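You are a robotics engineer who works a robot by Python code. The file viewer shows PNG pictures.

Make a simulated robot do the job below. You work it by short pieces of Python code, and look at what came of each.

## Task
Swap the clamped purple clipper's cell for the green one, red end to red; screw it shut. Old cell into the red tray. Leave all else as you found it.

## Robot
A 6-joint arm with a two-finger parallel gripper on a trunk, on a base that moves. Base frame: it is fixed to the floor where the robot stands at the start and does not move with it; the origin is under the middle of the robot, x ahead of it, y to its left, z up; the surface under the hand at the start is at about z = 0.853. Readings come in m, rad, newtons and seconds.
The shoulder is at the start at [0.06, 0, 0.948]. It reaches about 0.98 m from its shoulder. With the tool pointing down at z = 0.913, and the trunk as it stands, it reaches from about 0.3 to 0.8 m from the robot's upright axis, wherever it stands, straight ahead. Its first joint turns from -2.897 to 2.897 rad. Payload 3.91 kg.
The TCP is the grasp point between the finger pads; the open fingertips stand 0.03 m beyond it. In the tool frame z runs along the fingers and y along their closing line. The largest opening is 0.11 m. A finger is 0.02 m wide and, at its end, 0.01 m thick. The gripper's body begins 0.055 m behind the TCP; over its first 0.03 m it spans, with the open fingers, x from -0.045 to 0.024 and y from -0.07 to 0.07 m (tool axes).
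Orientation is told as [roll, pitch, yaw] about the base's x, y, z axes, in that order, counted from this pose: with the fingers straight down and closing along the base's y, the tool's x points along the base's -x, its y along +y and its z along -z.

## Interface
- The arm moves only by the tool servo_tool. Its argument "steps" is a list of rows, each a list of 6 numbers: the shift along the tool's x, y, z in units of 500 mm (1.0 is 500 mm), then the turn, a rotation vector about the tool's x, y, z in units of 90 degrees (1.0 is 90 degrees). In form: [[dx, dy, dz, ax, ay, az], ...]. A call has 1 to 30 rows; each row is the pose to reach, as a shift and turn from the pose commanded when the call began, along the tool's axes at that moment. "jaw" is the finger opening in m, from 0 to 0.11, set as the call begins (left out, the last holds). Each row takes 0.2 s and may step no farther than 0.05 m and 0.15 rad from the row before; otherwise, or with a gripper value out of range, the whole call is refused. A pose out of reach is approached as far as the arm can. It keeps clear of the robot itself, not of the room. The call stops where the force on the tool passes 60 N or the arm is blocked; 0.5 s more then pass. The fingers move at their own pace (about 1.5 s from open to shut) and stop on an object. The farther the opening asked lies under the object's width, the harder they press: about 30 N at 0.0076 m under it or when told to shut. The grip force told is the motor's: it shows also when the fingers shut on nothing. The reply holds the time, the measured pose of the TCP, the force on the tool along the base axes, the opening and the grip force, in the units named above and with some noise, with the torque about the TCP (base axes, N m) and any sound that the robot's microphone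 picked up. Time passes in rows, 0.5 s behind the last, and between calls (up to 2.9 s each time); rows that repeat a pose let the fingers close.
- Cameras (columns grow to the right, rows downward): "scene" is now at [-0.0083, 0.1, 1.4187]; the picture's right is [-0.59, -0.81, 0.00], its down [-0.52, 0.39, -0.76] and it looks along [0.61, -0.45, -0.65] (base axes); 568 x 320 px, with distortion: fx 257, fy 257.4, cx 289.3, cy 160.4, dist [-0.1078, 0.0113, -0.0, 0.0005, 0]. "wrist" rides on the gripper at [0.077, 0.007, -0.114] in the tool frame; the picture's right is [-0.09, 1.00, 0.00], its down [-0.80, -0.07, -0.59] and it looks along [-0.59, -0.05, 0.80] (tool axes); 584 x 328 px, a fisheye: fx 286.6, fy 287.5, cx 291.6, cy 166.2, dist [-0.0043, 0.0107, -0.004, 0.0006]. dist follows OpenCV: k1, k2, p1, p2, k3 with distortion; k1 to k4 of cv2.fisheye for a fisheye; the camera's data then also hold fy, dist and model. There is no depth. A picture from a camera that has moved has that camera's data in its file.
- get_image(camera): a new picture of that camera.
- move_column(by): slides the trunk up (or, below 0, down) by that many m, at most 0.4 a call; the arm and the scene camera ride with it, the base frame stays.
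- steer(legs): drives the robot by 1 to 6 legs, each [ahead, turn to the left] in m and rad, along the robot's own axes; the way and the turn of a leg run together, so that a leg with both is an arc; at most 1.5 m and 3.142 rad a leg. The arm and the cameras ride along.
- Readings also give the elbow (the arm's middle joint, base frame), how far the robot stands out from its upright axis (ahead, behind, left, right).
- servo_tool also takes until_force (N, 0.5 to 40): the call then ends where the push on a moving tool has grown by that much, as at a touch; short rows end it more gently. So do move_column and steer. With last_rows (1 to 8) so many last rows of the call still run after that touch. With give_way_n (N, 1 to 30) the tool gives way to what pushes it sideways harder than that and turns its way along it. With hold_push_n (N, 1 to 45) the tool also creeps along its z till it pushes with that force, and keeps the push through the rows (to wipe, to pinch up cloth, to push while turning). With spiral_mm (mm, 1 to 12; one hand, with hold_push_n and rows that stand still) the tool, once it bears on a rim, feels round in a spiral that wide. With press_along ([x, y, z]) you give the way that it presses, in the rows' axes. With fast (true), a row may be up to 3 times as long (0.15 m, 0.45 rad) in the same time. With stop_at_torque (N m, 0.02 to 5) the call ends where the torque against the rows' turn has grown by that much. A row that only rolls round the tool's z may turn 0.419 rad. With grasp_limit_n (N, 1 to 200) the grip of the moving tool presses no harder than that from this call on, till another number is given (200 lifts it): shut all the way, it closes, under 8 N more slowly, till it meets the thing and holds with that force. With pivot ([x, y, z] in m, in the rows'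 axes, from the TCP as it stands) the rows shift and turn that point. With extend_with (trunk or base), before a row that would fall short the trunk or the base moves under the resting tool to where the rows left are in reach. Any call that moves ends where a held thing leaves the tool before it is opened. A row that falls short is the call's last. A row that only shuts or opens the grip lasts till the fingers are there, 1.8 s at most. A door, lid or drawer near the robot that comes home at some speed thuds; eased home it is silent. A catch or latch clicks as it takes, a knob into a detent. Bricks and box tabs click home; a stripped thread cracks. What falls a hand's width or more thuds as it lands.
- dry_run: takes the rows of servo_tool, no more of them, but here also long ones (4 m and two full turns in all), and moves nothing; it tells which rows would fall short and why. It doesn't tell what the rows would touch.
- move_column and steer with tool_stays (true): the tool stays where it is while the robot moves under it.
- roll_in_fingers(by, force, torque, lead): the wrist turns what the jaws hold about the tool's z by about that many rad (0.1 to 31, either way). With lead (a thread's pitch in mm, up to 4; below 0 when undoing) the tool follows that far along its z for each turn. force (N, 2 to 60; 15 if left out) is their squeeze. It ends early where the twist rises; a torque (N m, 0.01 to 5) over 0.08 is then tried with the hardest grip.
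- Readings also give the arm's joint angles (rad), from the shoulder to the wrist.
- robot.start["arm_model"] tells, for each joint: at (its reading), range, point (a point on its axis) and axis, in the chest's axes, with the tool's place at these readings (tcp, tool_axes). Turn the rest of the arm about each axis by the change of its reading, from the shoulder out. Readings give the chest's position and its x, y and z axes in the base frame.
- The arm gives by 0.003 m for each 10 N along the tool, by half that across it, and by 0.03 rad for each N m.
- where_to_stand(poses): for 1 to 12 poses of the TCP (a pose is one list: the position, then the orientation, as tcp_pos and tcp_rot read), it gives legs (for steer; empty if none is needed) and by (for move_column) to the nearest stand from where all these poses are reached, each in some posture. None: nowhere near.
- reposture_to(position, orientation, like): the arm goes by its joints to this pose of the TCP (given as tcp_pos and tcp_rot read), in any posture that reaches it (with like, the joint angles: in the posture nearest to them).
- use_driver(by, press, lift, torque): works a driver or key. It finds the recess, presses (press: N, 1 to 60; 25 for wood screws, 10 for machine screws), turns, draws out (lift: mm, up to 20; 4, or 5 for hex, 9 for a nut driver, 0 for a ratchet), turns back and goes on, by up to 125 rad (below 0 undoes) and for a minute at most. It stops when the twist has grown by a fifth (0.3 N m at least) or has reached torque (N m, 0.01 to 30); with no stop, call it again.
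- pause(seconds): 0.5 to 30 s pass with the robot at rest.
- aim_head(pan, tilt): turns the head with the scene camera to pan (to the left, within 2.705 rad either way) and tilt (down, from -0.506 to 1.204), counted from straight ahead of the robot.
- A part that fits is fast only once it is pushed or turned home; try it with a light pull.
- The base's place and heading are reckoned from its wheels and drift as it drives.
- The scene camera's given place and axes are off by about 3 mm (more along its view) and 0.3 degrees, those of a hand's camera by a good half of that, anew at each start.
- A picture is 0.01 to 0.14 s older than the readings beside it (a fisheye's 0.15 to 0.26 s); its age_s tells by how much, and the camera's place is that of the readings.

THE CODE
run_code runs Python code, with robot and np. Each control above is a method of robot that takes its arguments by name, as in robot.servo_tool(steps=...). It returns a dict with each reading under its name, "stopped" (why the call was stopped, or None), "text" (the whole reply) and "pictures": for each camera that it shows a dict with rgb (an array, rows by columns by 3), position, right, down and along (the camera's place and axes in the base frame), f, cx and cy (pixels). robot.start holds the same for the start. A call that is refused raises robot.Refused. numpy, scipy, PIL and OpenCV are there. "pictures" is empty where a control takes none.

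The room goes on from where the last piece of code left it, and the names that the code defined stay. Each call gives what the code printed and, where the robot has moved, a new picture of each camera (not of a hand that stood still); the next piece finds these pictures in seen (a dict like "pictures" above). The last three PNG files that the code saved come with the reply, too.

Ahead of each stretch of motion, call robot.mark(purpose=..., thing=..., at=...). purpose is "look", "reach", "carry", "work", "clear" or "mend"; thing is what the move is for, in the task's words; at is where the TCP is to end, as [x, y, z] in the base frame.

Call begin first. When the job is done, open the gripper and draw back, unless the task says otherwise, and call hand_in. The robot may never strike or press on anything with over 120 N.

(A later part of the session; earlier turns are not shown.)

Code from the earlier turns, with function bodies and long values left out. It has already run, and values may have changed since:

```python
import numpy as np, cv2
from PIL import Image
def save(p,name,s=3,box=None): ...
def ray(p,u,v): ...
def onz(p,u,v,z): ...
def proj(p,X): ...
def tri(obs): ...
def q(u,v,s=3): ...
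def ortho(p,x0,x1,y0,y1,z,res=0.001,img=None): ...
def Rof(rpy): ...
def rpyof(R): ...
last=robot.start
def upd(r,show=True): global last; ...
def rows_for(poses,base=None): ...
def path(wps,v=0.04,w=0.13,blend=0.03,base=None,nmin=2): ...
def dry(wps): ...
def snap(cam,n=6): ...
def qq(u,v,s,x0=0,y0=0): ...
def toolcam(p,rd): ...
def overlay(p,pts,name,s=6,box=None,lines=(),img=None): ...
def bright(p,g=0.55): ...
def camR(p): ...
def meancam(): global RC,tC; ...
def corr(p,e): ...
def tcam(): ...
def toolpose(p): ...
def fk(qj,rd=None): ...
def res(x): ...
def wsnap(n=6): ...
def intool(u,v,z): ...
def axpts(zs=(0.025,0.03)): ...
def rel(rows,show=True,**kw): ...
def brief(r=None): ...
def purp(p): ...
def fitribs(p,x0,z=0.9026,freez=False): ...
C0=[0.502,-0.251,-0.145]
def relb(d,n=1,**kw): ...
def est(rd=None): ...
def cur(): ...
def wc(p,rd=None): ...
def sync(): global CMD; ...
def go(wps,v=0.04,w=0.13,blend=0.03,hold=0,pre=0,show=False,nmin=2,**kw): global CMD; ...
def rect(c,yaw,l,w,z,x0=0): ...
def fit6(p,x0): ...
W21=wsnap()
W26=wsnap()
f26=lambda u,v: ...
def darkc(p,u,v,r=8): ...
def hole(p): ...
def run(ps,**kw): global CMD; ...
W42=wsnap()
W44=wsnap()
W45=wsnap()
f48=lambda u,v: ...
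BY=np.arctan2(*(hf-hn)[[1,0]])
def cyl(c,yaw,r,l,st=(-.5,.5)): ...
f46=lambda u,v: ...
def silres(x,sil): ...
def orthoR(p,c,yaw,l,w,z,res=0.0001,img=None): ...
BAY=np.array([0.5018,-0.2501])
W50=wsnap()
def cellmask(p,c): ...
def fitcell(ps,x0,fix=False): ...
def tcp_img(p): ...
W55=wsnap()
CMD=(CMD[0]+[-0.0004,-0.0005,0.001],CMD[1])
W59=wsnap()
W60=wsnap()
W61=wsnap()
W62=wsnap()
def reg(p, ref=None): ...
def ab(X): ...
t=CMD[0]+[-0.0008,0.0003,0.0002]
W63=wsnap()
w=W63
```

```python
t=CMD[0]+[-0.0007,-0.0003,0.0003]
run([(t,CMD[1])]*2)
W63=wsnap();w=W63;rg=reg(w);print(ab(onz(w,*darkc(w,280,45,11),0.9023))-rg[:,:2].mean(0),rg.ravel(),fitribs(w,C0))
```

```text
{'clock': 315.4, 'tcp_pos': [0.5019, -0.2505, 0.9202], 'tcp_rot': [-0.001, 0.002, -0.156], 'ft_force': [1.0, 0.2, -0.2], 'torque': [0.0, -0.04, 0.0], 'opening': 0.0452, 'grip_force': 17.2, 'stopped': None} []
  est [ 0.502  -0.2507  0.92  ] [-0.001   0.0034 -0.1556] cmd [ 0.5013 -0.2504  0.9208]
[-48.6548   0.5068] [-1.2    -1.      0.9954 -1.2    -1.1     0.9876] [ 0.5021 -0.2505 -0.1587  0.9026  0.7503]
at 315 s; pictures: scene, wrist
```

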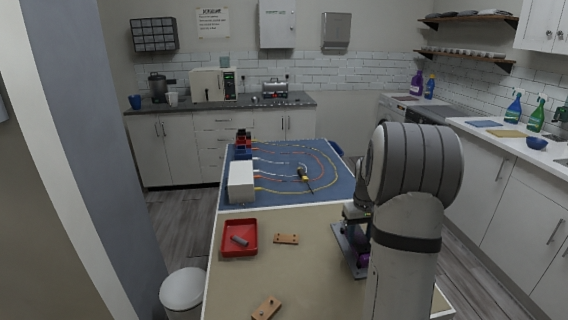

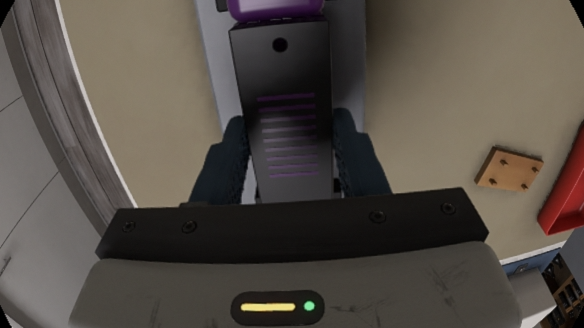

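```python
robot.mark(purpose='clear',thing="the clipper's cover",at=list(CMD[0]+[0,0,0.04]))
rel([[0]*6],False,jaw=0.054);brief()
W64=wsnap();w=W64;rg=reg(w);print(ab(onz(w,*darkc(w,280,45,11),0.9023))-rg[:,:2].mean(0),rg.ravel(),fitribs(w,C0))
Image.fromarray(np.vstack([overlay(p,[],None,10,(215,0,345,62),img=bright(p,.45)) for p in(W44,W64)])).save('a.png')
```

```text
{'clock': 316.0, 'tcp_pos': [0.502, -0.2506, 0.92], 'tcp_rot': [0.001, 0.002, -0.156], 'ft_force': [0.4, 1.1, -0.4], 'mean force': [0.66, 0.39, -0.39], 'torque': [-0.02, 0.0, 0.0], 'opening': 0.0545, 'grip_force': 0.0, 'stopped': None} []
[-49.7096  -0.0473] [-0.2    -0.3     0.9961 -0.2    -0.4     0.9916] [ 0.502  -0.2503 -0.1587  0.9026  0.7369]
at 316 s; pictures: scene, wrist, a.png
```

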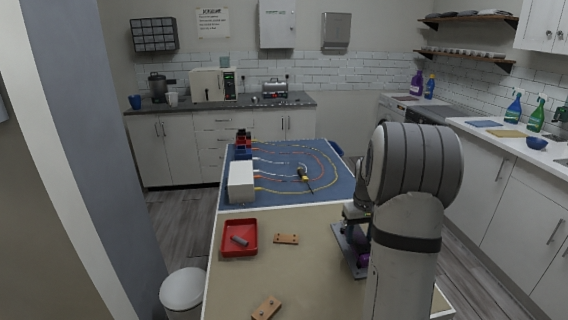

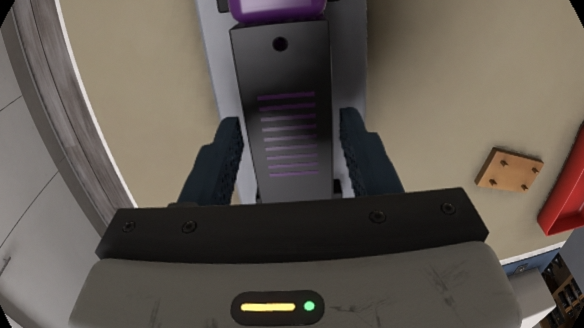

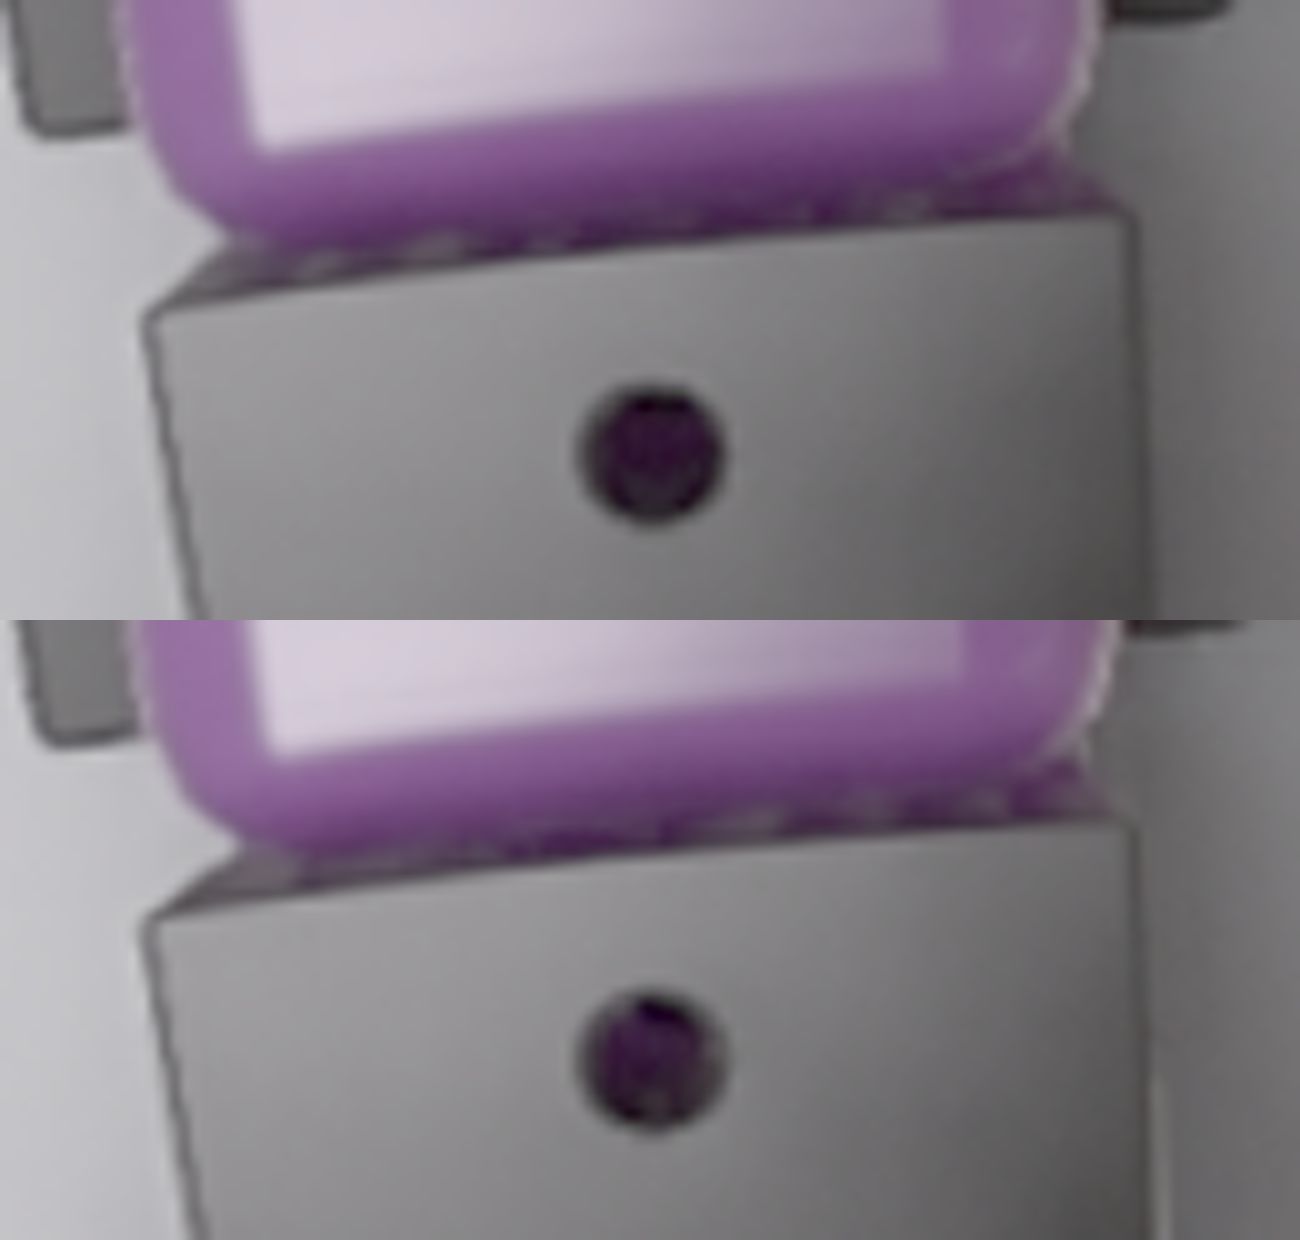

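```python
f42=lambda u,v:qq(u,v,12,210,75)
s1=onz(W42,*f42(233,445),0.880);s2=onz(W42,*f42(970,662),0.880);print(s1,s2)
cr42=onz(W42,*f42(1420,340),0.871);cr26=onz(W26,*f26(1362,487),0.871)
print('holes',onz(W26,*darkc(W26,285.5,94),0.871)+cr42-cr26,onz(W26,*darkc(W26,331.4,107.5),0.871)+cr42-cr26)
CMD=(CMD[0]+[0.0005,0,-0.0003],CMD[1])
robot.mark(purpose='reach',thing="the clipper's far screw",at=[s1[0],s1[1],0.904])
go([(CMD[0]+[0,0,0.03],CMD[1])],v=0.02)
go([(CMD[0]+[-0.005,0.02,0.01],[0,0,-0.05]),([s1[0],s1[1],0.955],[0,0,0.97]),([s1[0],s1[1],0.919],[0,0,1.0])],v=0.03,blend=0.02,hold=2,jaw=0.018)
W65=wsnap()
overlay(W65,axpts((cur()[0][2]-0.880,cur()[0][2]-0.871)),'a.png',12,(255,60,385,165),img=bright(W65,0.7))
```

```text
[0.3918 0.0476 0.88  ] [0.3724 0.0772 0.88  ]
holes [0.3923 0.0478 0.871 ] [0.372  0.0766 0.871 ]
{'clock': 317.1, 'tcp_pos': [0.5033, -0.2505, 0.9488], 'tcp_rot': [-0.001, 0.002, -0.156], 'ft_force': [-0.2, 0.3, 0.9], 'torque': [0.01, 0.02, 0.0], 'opening': 0.0545, 'grip_force': 0.0, 'stopped': None} []
  est [ 0.5027 -0.251   0.9492] [-0.0015  0.0021 -0.1557] cmd [ 0.5018 -0.2504  0.9505]
{'clock': 320.4, 'tcp_pos': [0.3896, 0.0467, 0.9195], 'tcp_rot': [0.002, 0.007, 1.005], 'ft_force': [0.6, -0.4, 0.2], 'mean force': [-0.08, 0.03, -0.41], 'torque': [0.01, 0.03, -0.01], 'opening': 0.0184, 'grip_force': 0.0, 'stopped': None} []
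  est [0.3899 0.0465 0.9195] [0.0014 0.0063 1.0057] cmd [0.3918 0.0476 0.919 ]
at 320 s; pictures: scene, wrist, a.png
```

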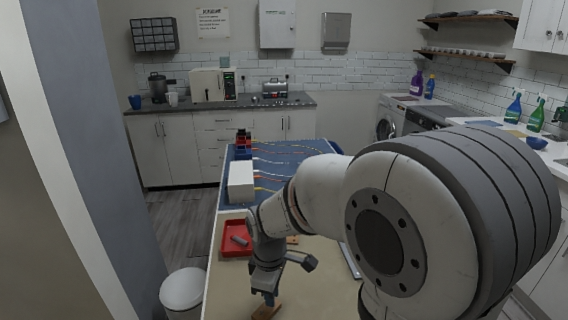

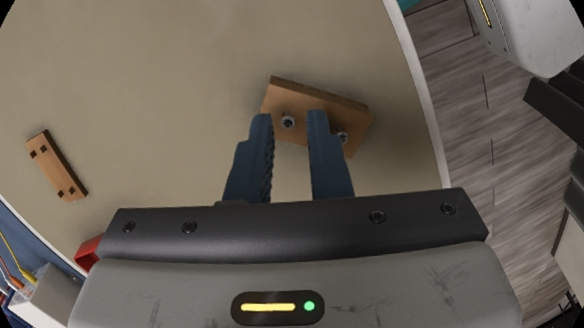

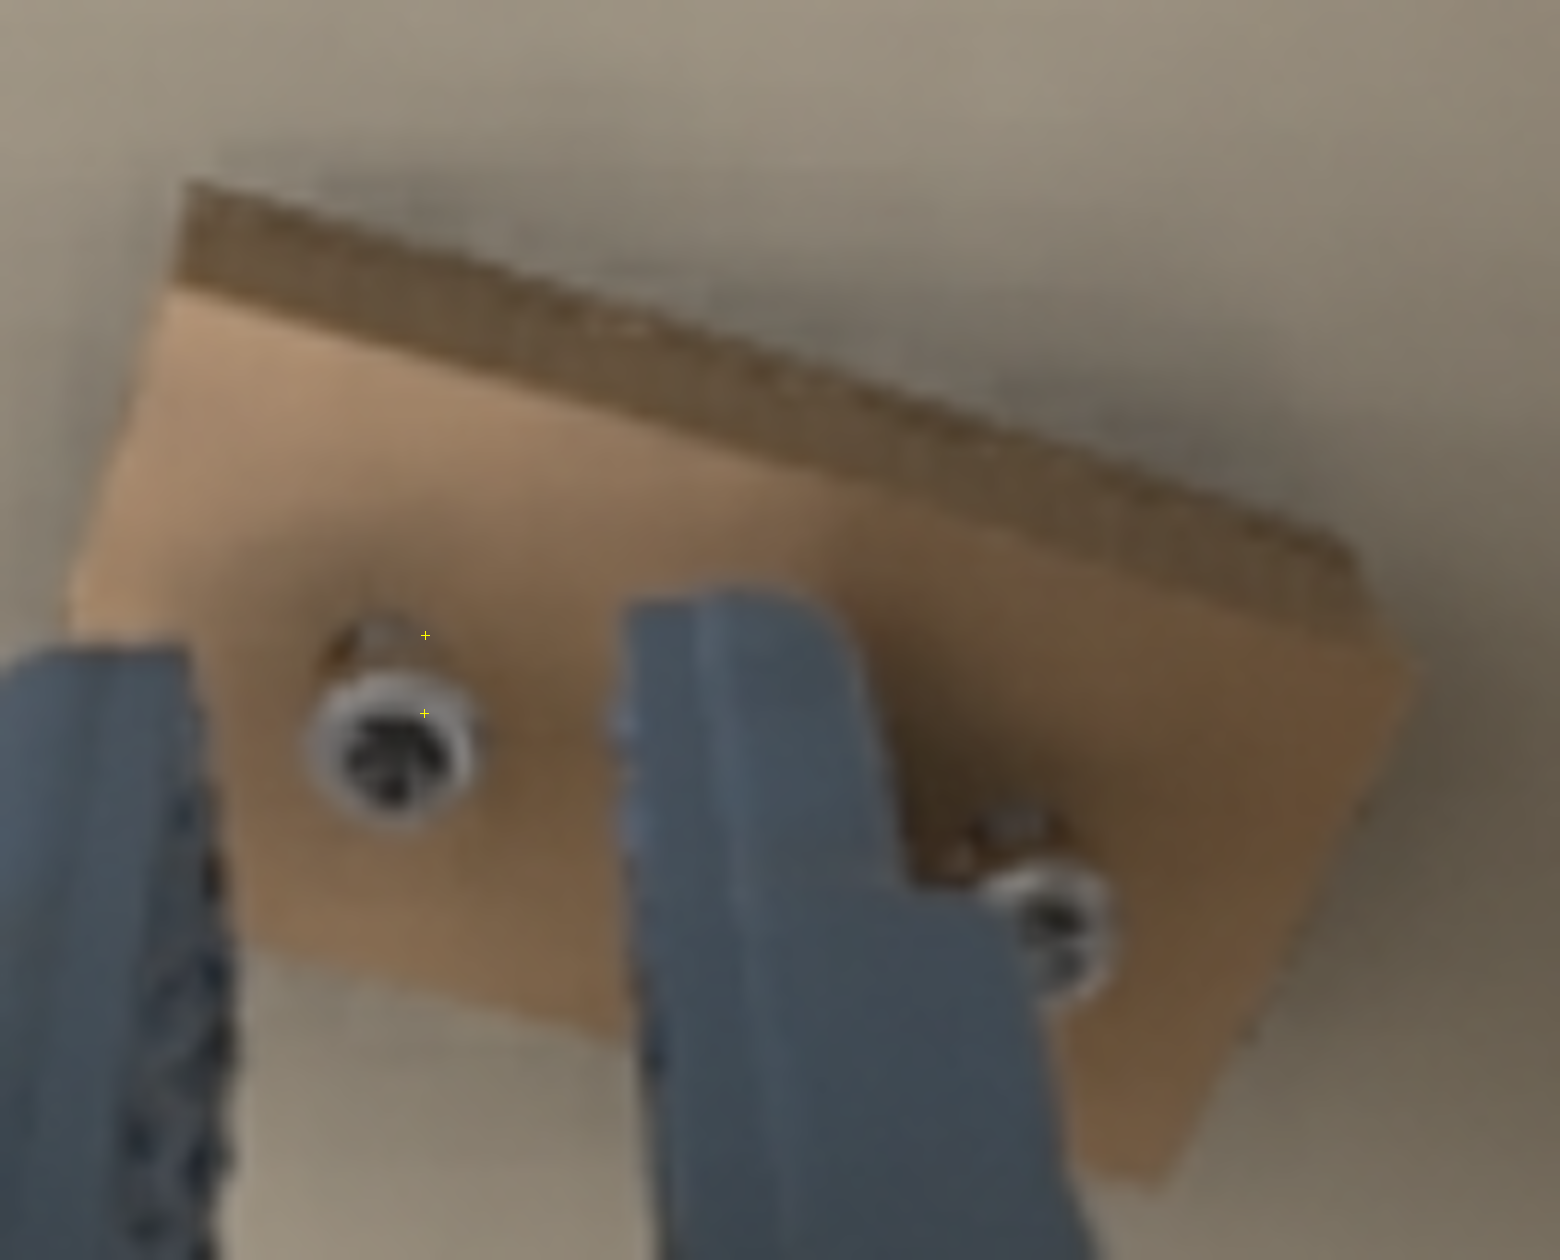

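```python
X=onz(W65,*qq(395,757,12,255,60),0.880);print(X)
CMD=(CMD[0]+0.3*(cur()[0]-CMD[0]),CMD[1])
go([([X[0]+0.0001,X[1],0.9045],[0,-0.003,1.0])],v=0.006,hold=2)
W66=wsnap()
overlay(W66,axpts((cur()[0][2]-0.880,cur()[0][2]-0.871)),'a.png',16,(250,95,330,155),img=bright(W66,0.7))
```

```text
[0.3923 0.0474 0.88  ]
{'clock': 321.9, 'tcp_pos': [0.3917, 0.0464, 0.9037], 'tcp_rot': [0.002, -0.003, 1.005], 'ft_force': [0.8, -0.3, -0.2], 'mean force': [0.34, -0.04, 0.05], 'torque': [0.0, 0.02, -0.02], 'opening': 0.0184, 'grip_force': 0.1, 'stopped': None} []
  est [0.3918 0.046  0.9036] [ 0.0022 -0.0027  1.0052] cmd [0.3924 0.0474 0.9045]
at 322 s; pictures: scene, wrist, a.png
```

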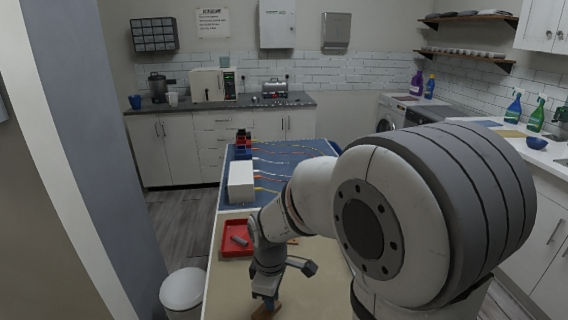

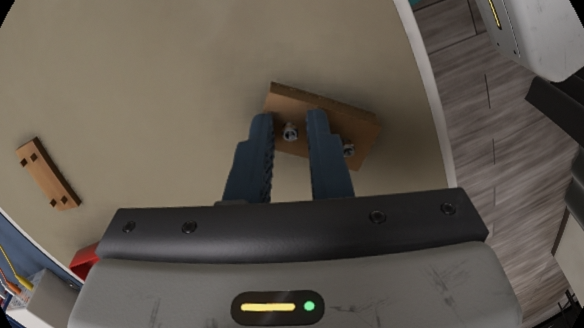

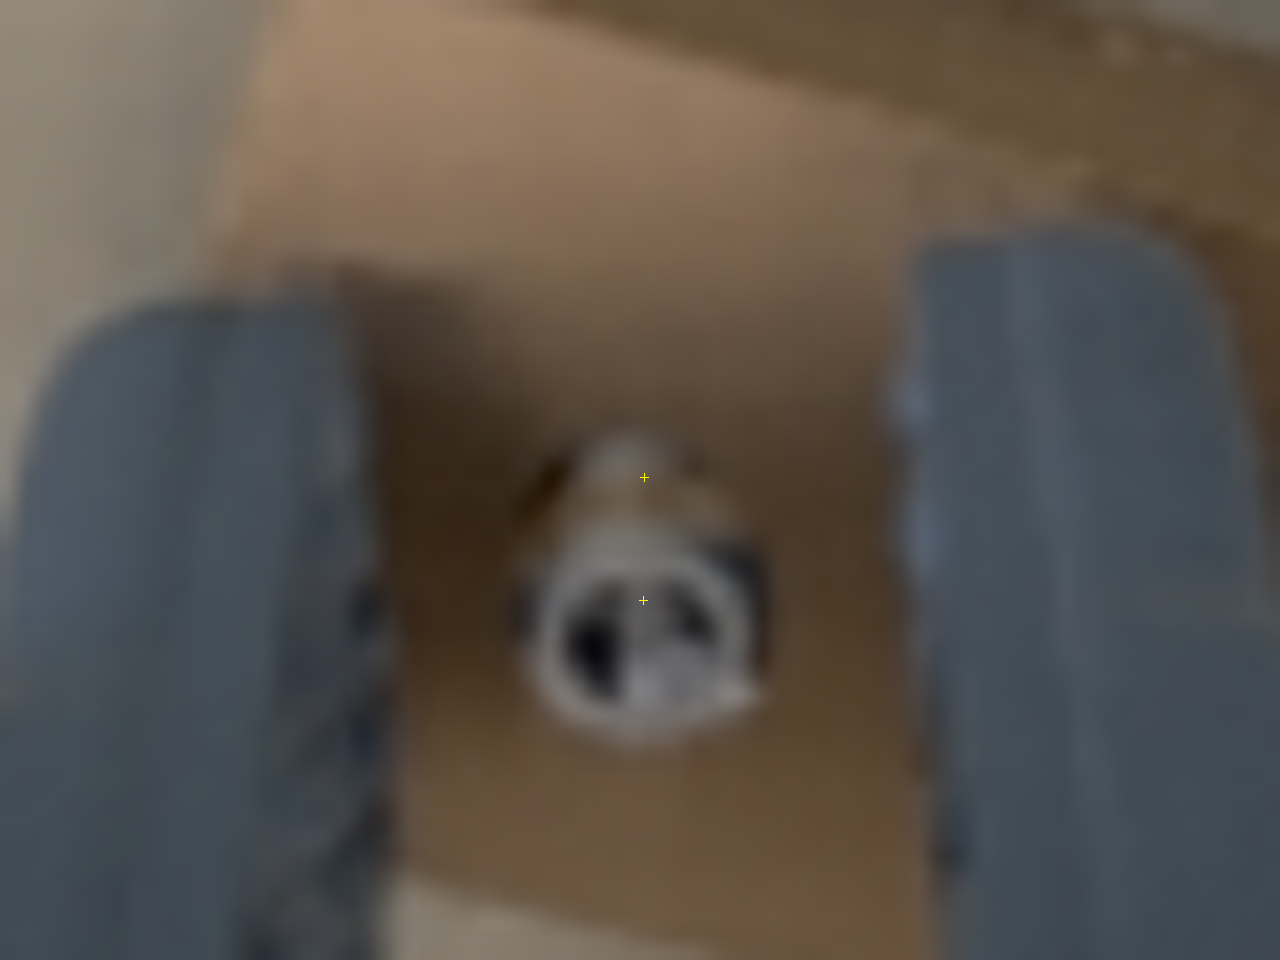

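```python
t=CMD[0]+[0.0004,0.0009,0.0005]
run([(t,CMD[1])]*2,jaw=0.013)
rel([[0]*6],False,jaw=0.0,grasp_limit_n=22);brief()
W67=wsnap();zg=cur()[0][2]
CMD=(CMD[0]+0.5*(cur()[0]-CMD[0]),CMD[1])
FH=BAY+0.0503*np.array([np.cos(-0.1575),np.sin(-0.1575)]);NH=BAY-0.0497*np.array([np.cos(-0.1575),np.sin(-0.1575)]);print(FH,NH)
robot.mark(purpose='carry',thing="the clipper's far screw",at=[FH[0],FH[1],0.935])
if 0.007<last['opening']<0.009:
    go([(CMD[0]+[0,0,0.075],[0,-0.002,1.0]),([FH[0],FH[1],0.985],[0,0,1.95]),([FH[0],FH[1],0.959],[0,0,2.0])],v=0.028,blend=0.02,hold=3)
W68=wsnap();print(fitribs(W68,C0))
a=overlay(W67,[],None,14,(265,90,315,150),img=bright(W67,0.6))
b=overlay(W68,axpts((zg-0.880,zg-0.880+0.0225,cur()[0][2]-0.9023)),None,14,(265,90,315,150),img=bright(W68,0.5))
Image.fromarray(np.hstack([a,b])).save('a.png')
```

```text
{'clock': 322.4, 'tcp_pos': [0.3916, 0.047, 0.9043], 'tcp_rot': [0.001, -0.003, 1.005], 'ft_force': [0.0, 0.2, 0.2], 'torque': [-0.01, 0.01, 0.01], 'opening': 0.0132, 'grip_force': 0.1, 'stopped': None} []
  est [0.392  0.0472 0.9047] [ 0.0009 -0.0034  1.0053] cmd [0.3928 0.0483 0.905 ]
{'clock': 323.2, 'tcp_pos': [0.3916, 0.047, 0.9042], 'tcp_rot': [0.001, -0.003, 1.005], 'ft_force': [-0.6, -1.2, 0.8], 'mean force': [0.08, 0.2, 0.33], 'torque': [-0.01, -0.01, -0.03], 'opening': 0.0079, 'grip_force': 19.7, 'stopped': None} []
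[ 0.5515 -0.258 ] [ 0.4527 -0.2423]
{'clock': 327.5, 'tcp_pos': [0.5515, -0.2573, 0.9574], 'tcp_rot': [0.001, 0.004, 2.004], 'ft_force': [-0.3, -0.5, 0.1], 'mean force': [-0.26, -0.51, -0.31], 'torque': [-0.05, -0.01, 0.01], 'opening': 0.0079, 'grip_force': 20.7, 'stopped': None} []
  est [ 0.5518 -0.2577  0.9583] [0.0001 0.0041 2.0035] cmd [ 0.5515 -0.258   0.959 ]
[ 0.5021 -0.251  -0.1619  0.9026  0.7787]
at 328 s; pictures: scene, wrist, a.png
```

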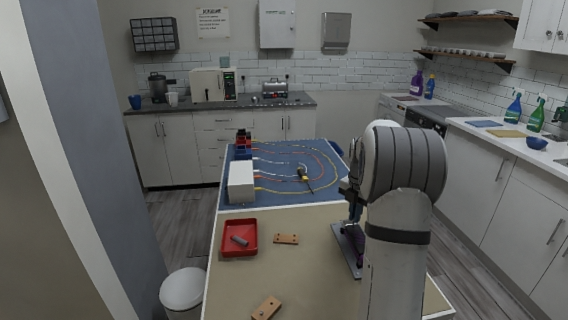

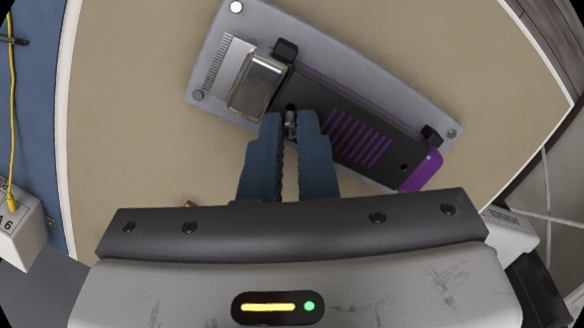

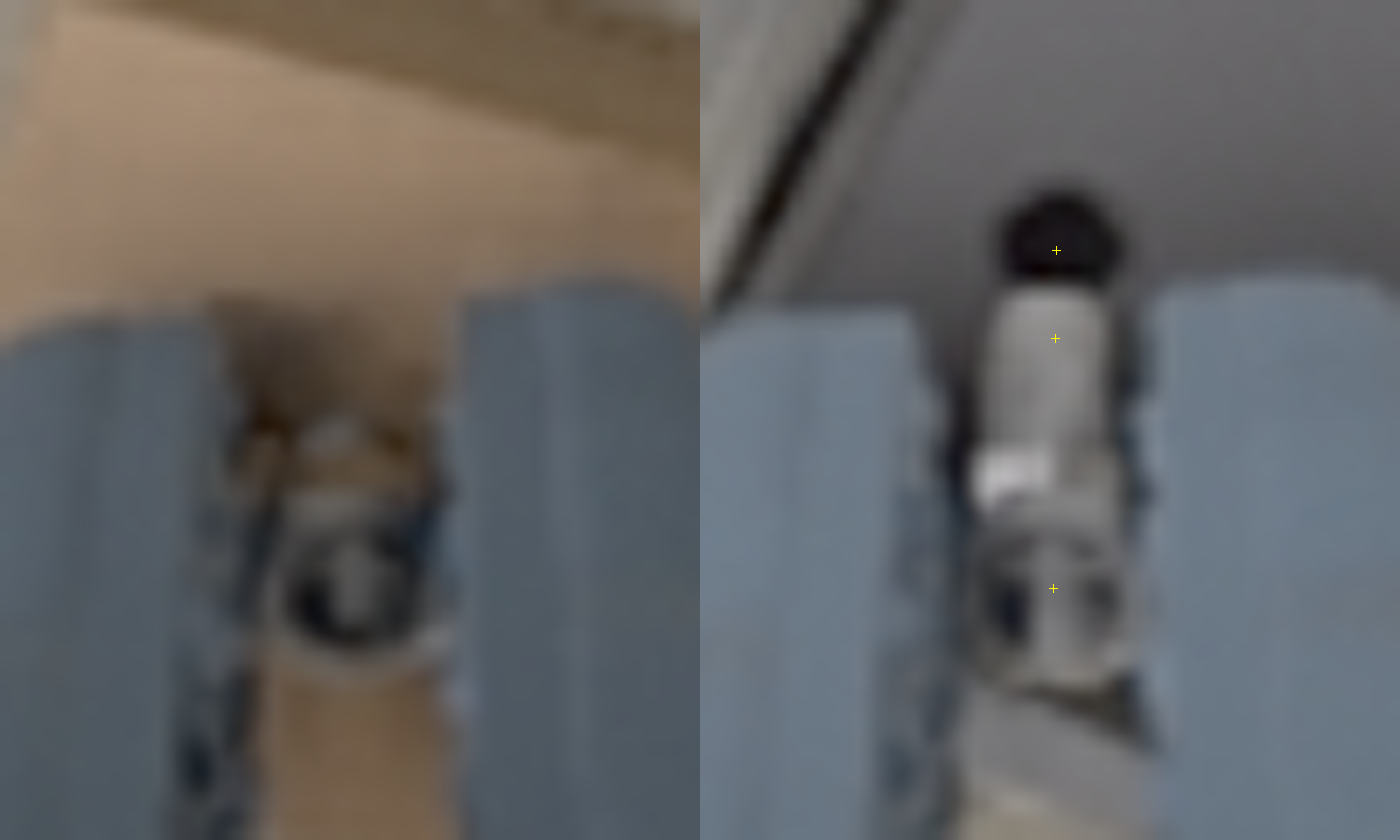

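```python
t=CMD[0]+[-0.0001,0,0]
run([(t-[0,0,z],CMD[1]) for z in(0.001,0.003,0.005,0.007,0.009,0.011,0.013,0.016,0.019,0.021,0.023,0.025,0.0265)],until_force=2)
W69=wsnap();print(fitribs(W69,C0))
overlay(W69,axpts((zg-0.880,zg-0.880+0.0225,cur()[0][2]-0.9023)),'a.png',14,(255,90,325,150),img=bright(W69,0.5))
```

```text
{'clock': 330.7, 'tcp_pos': [0.552, -0.2583, 0.936], 'tcp_rot': [0.001, 0.004, 2.004], 'ft_force': [-0.6, -0.4, 0.3], 'torque': [-0.07, 0.03, 0.03], 'opening': 0.0078, 'grip_force': 19.5, 'stopped': "stopped in row 13: the force on the tool changed by as much as was asked; the commanded pose now lies on the row's line, as far along as the tool got"} []
  est [ 0.552  -0.2582  0.9354] [0.0004 0.0043 2.0028] cmd [ 0.5514 -0.258   0.9354]
[ 0.5019 -0.2509 -0.1545  0.9026  0.7504]
at 331 s; pictures: scene, wrist, a.png
```

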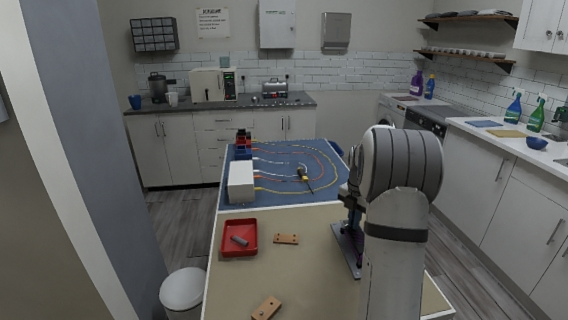

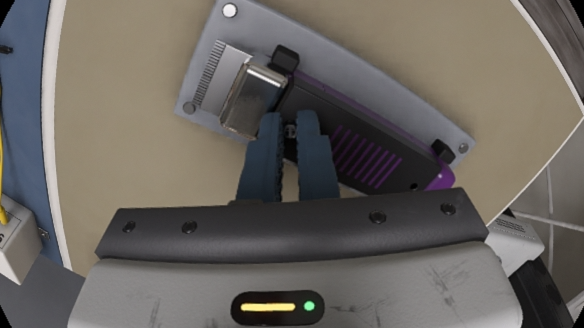

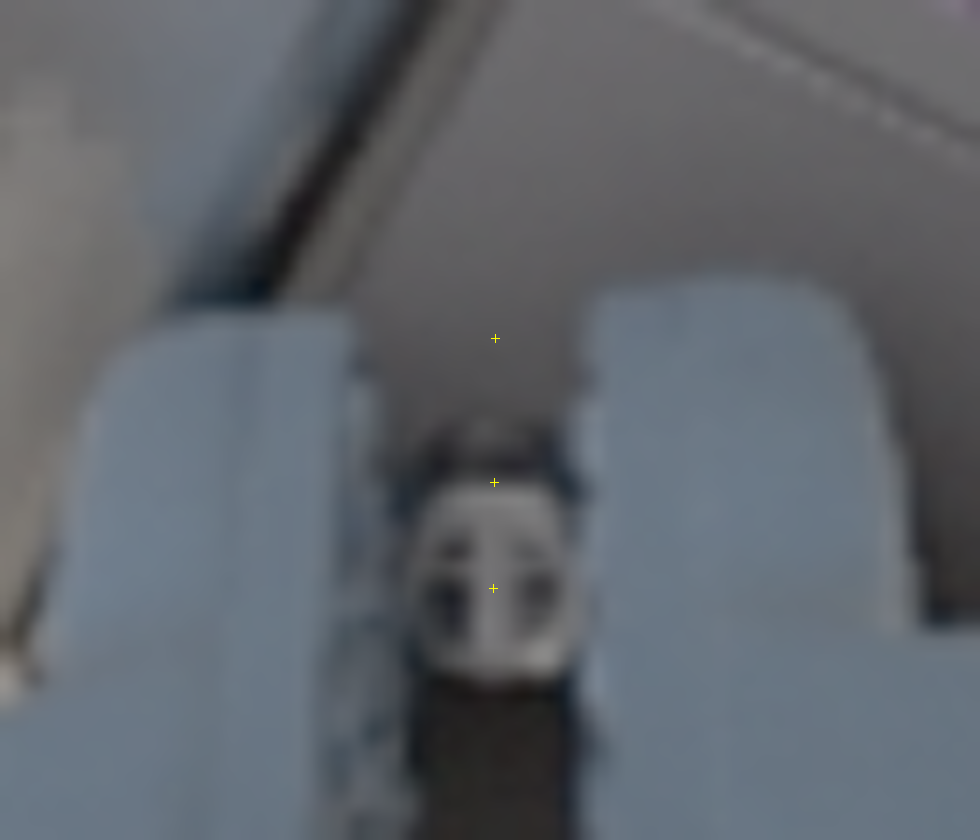

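```python
robot.mark(purpose='work',thing="the clipper's far screw",at=list(CMD[0]))
r=rel([[0,0,0.0006*(i+1)/8,0,0,0.375*(i+1)] for i in range(8)],False,stop_at_torque=0.12);brief();print(cur()[0])
W70=wsnap();print(fitribs(W70,C0))
if not r['stopped']:
    CMD=(CMD[0]-[0,0,0.0006],Rof([0,0,-1.0]))
    robot.mark(purpose='clear',thing="the clipper's far screw",at=list(CMD[0]+[0,0,0.03]))
    rel([[0]*6],False,jaw=0.018);brief()
    W71=wsnap();print(fitribs(W71,C0))
    robot.mark(purpose='reach',thing="the clipper's near screw",at=[s2[0],s2[1],0.9055])
    go([(CMD[0]+[0,0,0.035],[0,0,-0.9]),([s2[0],s2[1],0.96],[0,0,0.8]),([s2[0],s2[1],0.919],[0,0,0.85])],v=0.03,w=0.14,blend=0.018,hold=2)
    W72=wsnap()
    overlay(W72,axpts((cur()[0][2]-0.880,cur()[0][2]-0.871)),'a.png',12,(215,60,345,165),img=bright(W72,0.7))
    Image.fromarray(np.hstack([orthoR(p,BAY,BY,0.16,0.07,0.9023,0.00015,img=bright(p,.6)) for p in(W21,W71)])).save('b.png')
```

```text
{'clock': 332.8, 'tcp_pos': [0.5516, -0.2564, 0.9343], 'tcp_rot': [-0.004, -0.001, -0.997], 'ft_force': [-2.1, 0.4, 2.4], 'torque': [-0.02, 0.06, -0.02], 'opening': 0.0078, 'grip_force': 20.0, 'stopped': None} []
[ 0.5518 -0.257   0.9341]
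[ 0.5028 -0.2476 -0.1985  0.9026  0.9223]
{'clock': 333.3, 'tcp_pos': [0.5524, -0.2573, 0.9336], 'tcp_rot': [-0.005, -0.002, -1.0], 'ft_force': [-0.4, 0.0, -0.4], 'mean force': [-1.59, 0.5, 1.71], 'torque': [-0.01, -0.01, 0.03], 'opening': 0.0179, 'grip_force': 0.0, 'stopped': None} []
[ 0.503  -0.2502 -0.1483  0.9026  0.9374]
{'clock': 337.4, 'tcp_pos': [0.3716, 0.0794, 0.9173], 'tcp_rot': [-0.004, 0.005, 0.848], 'ft_force': [-0.3, 0.4, 0.5], 'mean force': [0.22, 0.11, -0.21], 'torque': [0.01, 0.0, 0.02], 'opening': 0.0179, 'grip_force': 0.1, 'stopped': None} []
  est [0.3714 0.0785 0.9162] [-0.0035  0.0049  0.8479] cmd [0.3724 0.0772 0.919 ]
at 337 s; pictures: scene, wrist, a.png, b.png
```

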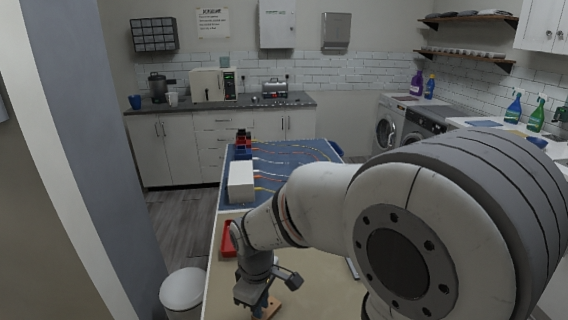

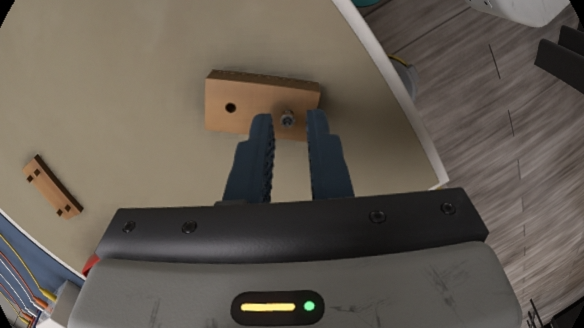

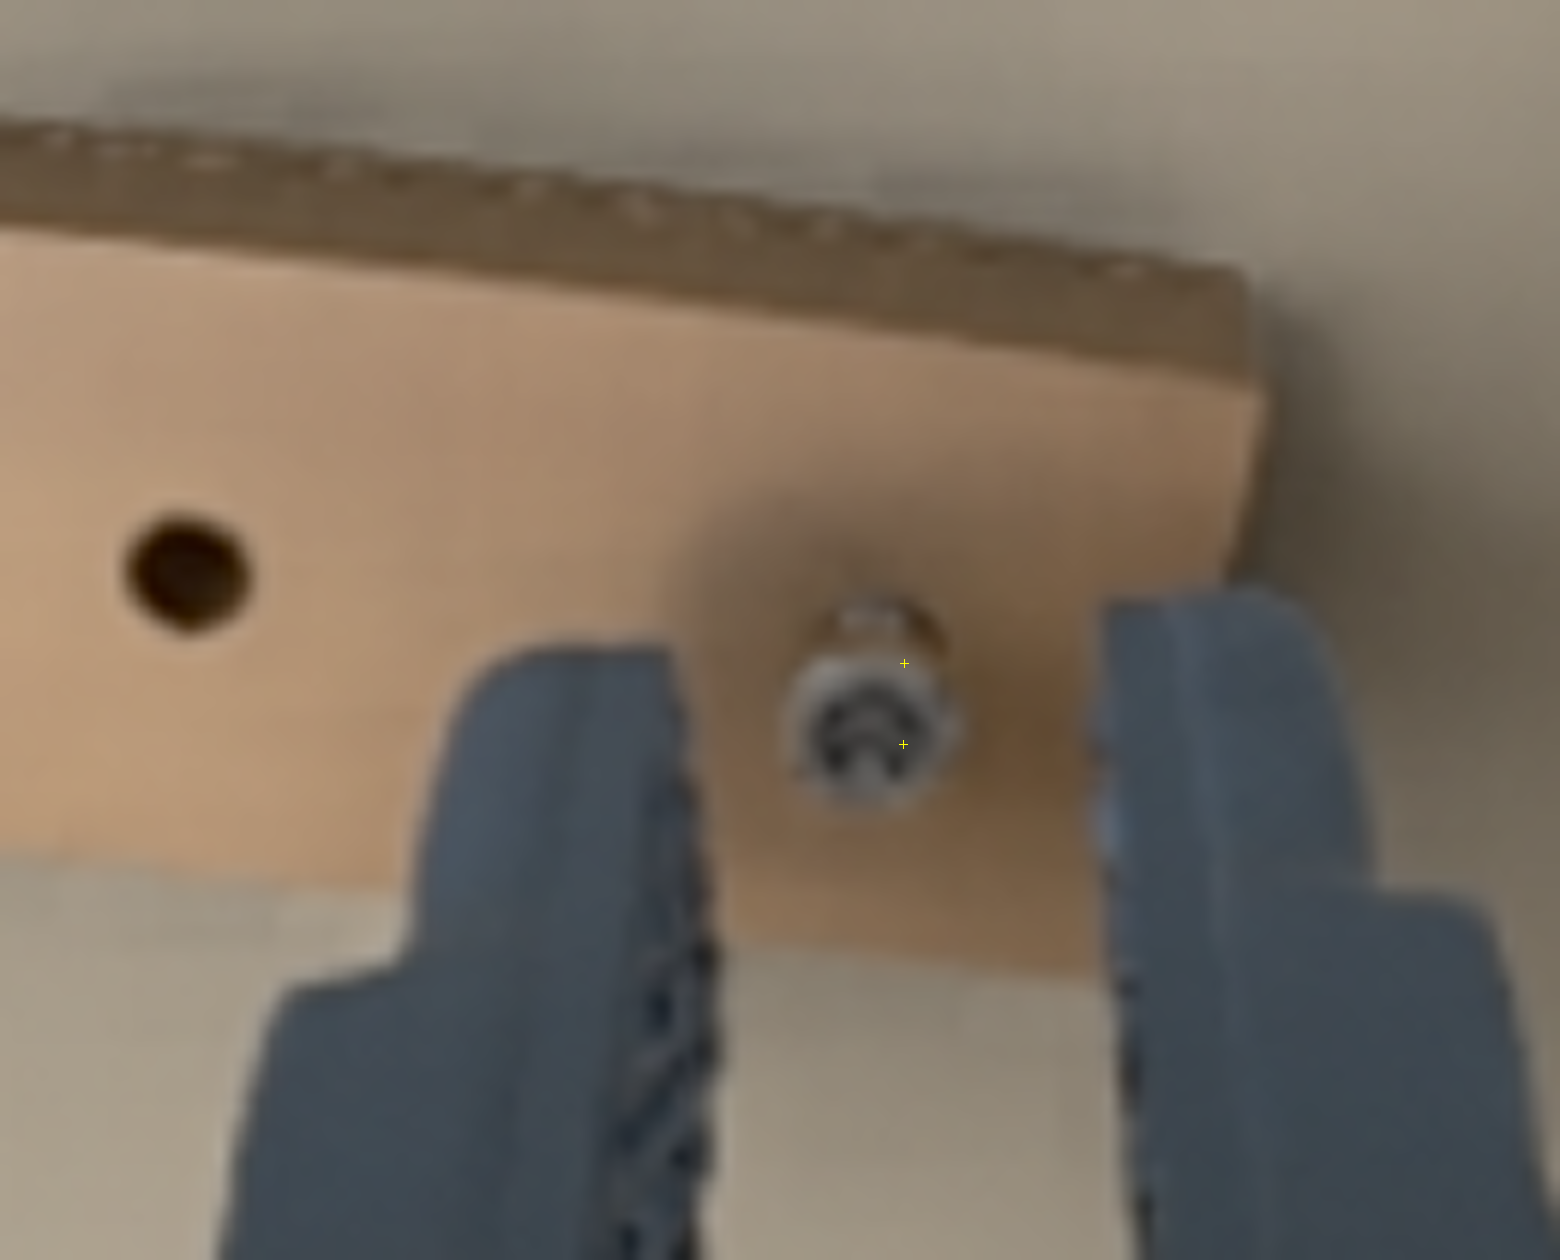

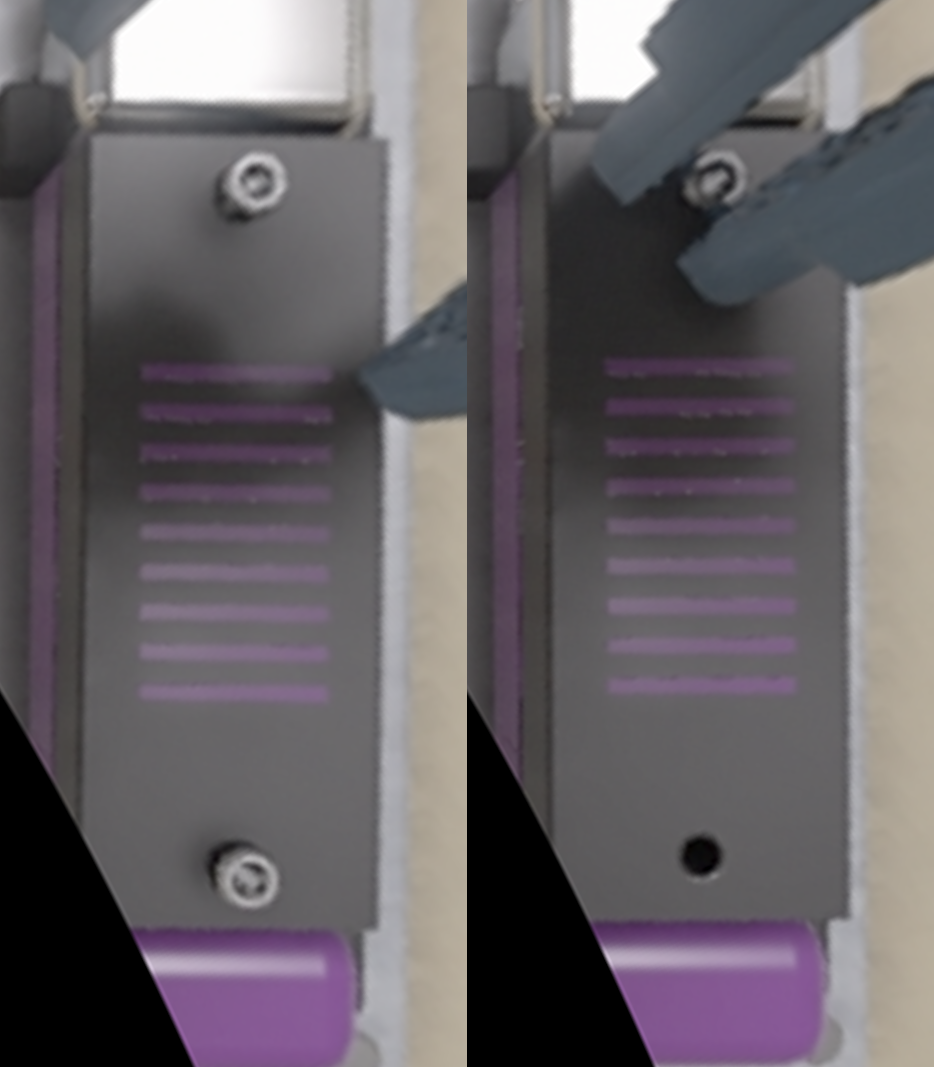

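```python
X=onz(W72,*qq(868,740,12,215,60),0.880);print(X)
CMD=(CMD[0]+0.5*(cur()[0]-CMD[0]),Rof([-0.003,0.002,0.849]))
go([([X[0],X[1],0.9056],[0,0,0.85])],v=0.005,hold=2,jaw=0.014)
W73=wsnap()
overlay(W73,axpts((cur()[0][2]-0.880,cur()[0][2]-0.871)),'a.png',16,(250,95,330,155),img=bright(W73,0.7))
```

```text
[0.3724 0.0768 0.88  ]
{'clock': 338.9, 'tcp_pos': [0.3723, 0.0765, 0.9062], 'tcp_rot': [0.008, 0.001, 0.858], 'ft_force': [-0.2, 0.0, 0.1], 'mean force': [0.29, -0.25, 0.06], 'torque': [0.02, 0.02, -0.02], 'opening': 0.014, 'grip_force': 0.0, 'stopped': None} []
  est [0.3729 0.0767 0.9054] [0.008  0.0002 0.858 ] cmd [0.3724 0.0768 0.9056]
at 339 s; pictures: scene, wrist, a.png
```

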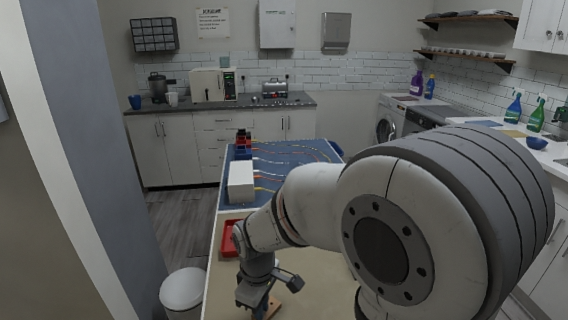

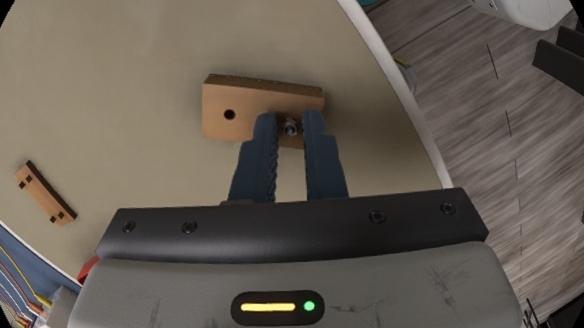

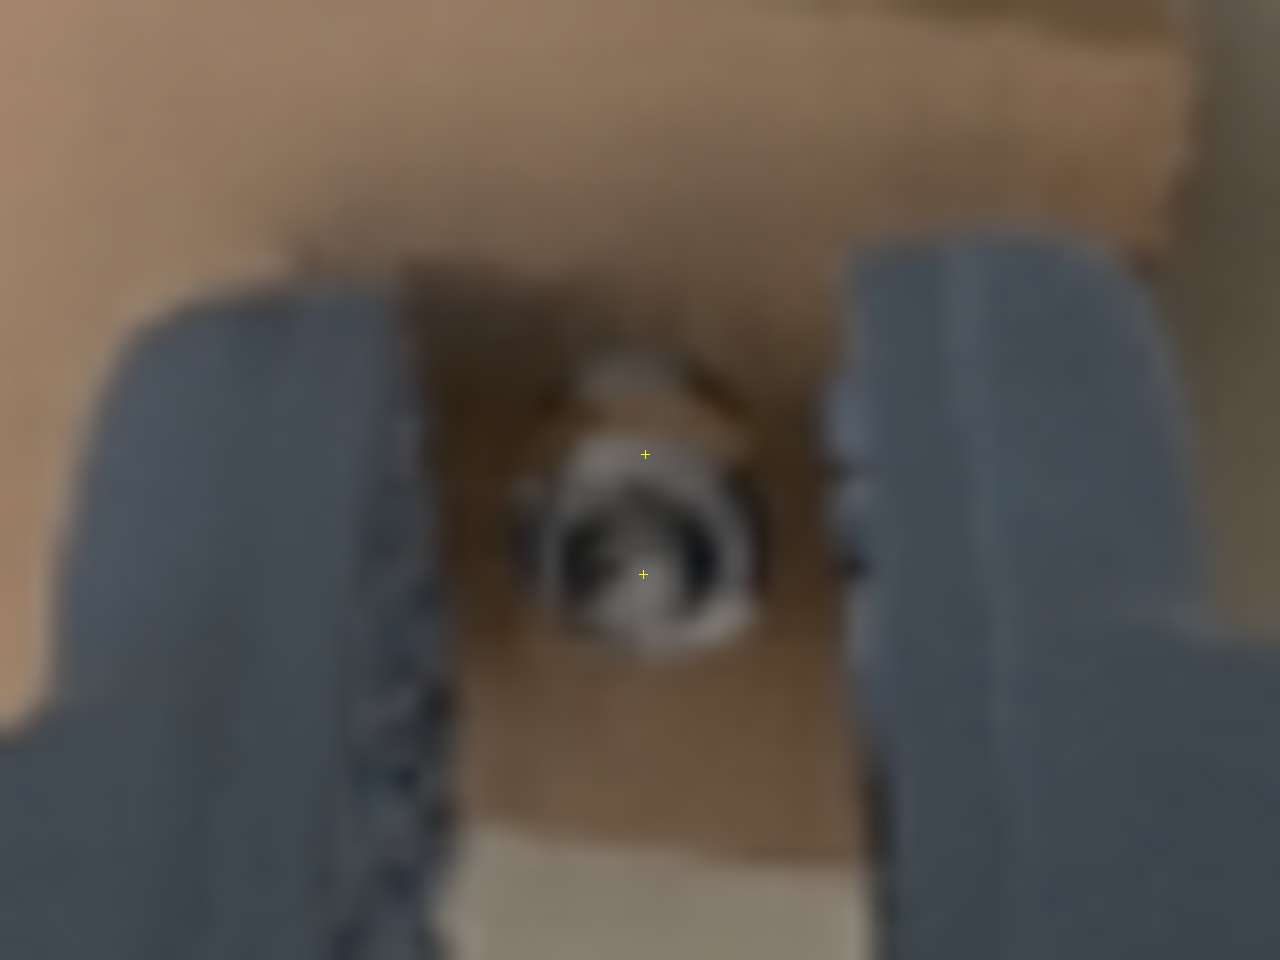

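```python
rel([[0]*6],False,jaw=0.0,grasp_limit_n=22);brief()
W74=wsnap();zg=cur()[0][2]
CMD=(CMD[0]+0.5*(cur()[0]-CMD[0]),Rof([0.004,0,0.853]))
robot.mark(purpose='carry',thing="the clipper's near screw",at=[NH[0],NH[1],0.936])
if 0.007<last['opening']<0.009:
    go([(CMD[0]+[0,0,0.075],CMD[1]),([NH[0],NH[1],0.985],[0,0,1.95]),([NH[0],NH[1],0.96],[0,0,2.0])],v=0.028,blend=0.02,hold=3)
W75=wsnap();print(fitribs(W75,C0))
a=overlay(W74,[],None,14,(265,90,315,150),img=bright(W74,0.6))
b=overlay(W75,axpts((zg-0.880,zg-0.880+0.0225,cur()[0][2]-0.9023)),None,14,(265,90,315,150),img=bright(W75,0.5))
Image.fromarray(np.hstack([a,b])).save('a.png')
```

```text
{'clock': 339.8, 'tcp_pos': [0.3724, 0.0765, 0.9059], 'tcp_rot': [0.008, 0.001, 0.858], 'ft_force': [1.0, 0.1, 0.6], 'mean force': [0.0, -0.15, 0.22], 'torque': [0.01, -0.01, 0.03], 'opening': 0.0081, 'grip_force': 21.9, 'stopped': None} []
{'clock': 344.1, 'tcp_pos': [0.4529, -0.2407, 0.9608], 'tcp_rot': [0.002, 0.004, 2.002], 'ft_force': [-0.5, -0.5, 0.7], 'mean force': [-0.11, -0.03, -0.12], 'torque': [-0.01, -0.03, -0.02], 'opening': 0.008, 'grip_force': 22.1, 'stopped': None} []
  est [ 0.4526 -0.242   0.9603] [0.0016 0.0035 2.0018] cmd [ 0.4527 -0.2423  0.96  ]
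[ 0.5019 -0.2507 -0.1544  0.9026  0.9429]
at 344 s; pictures: scene, wrist, a.png
```

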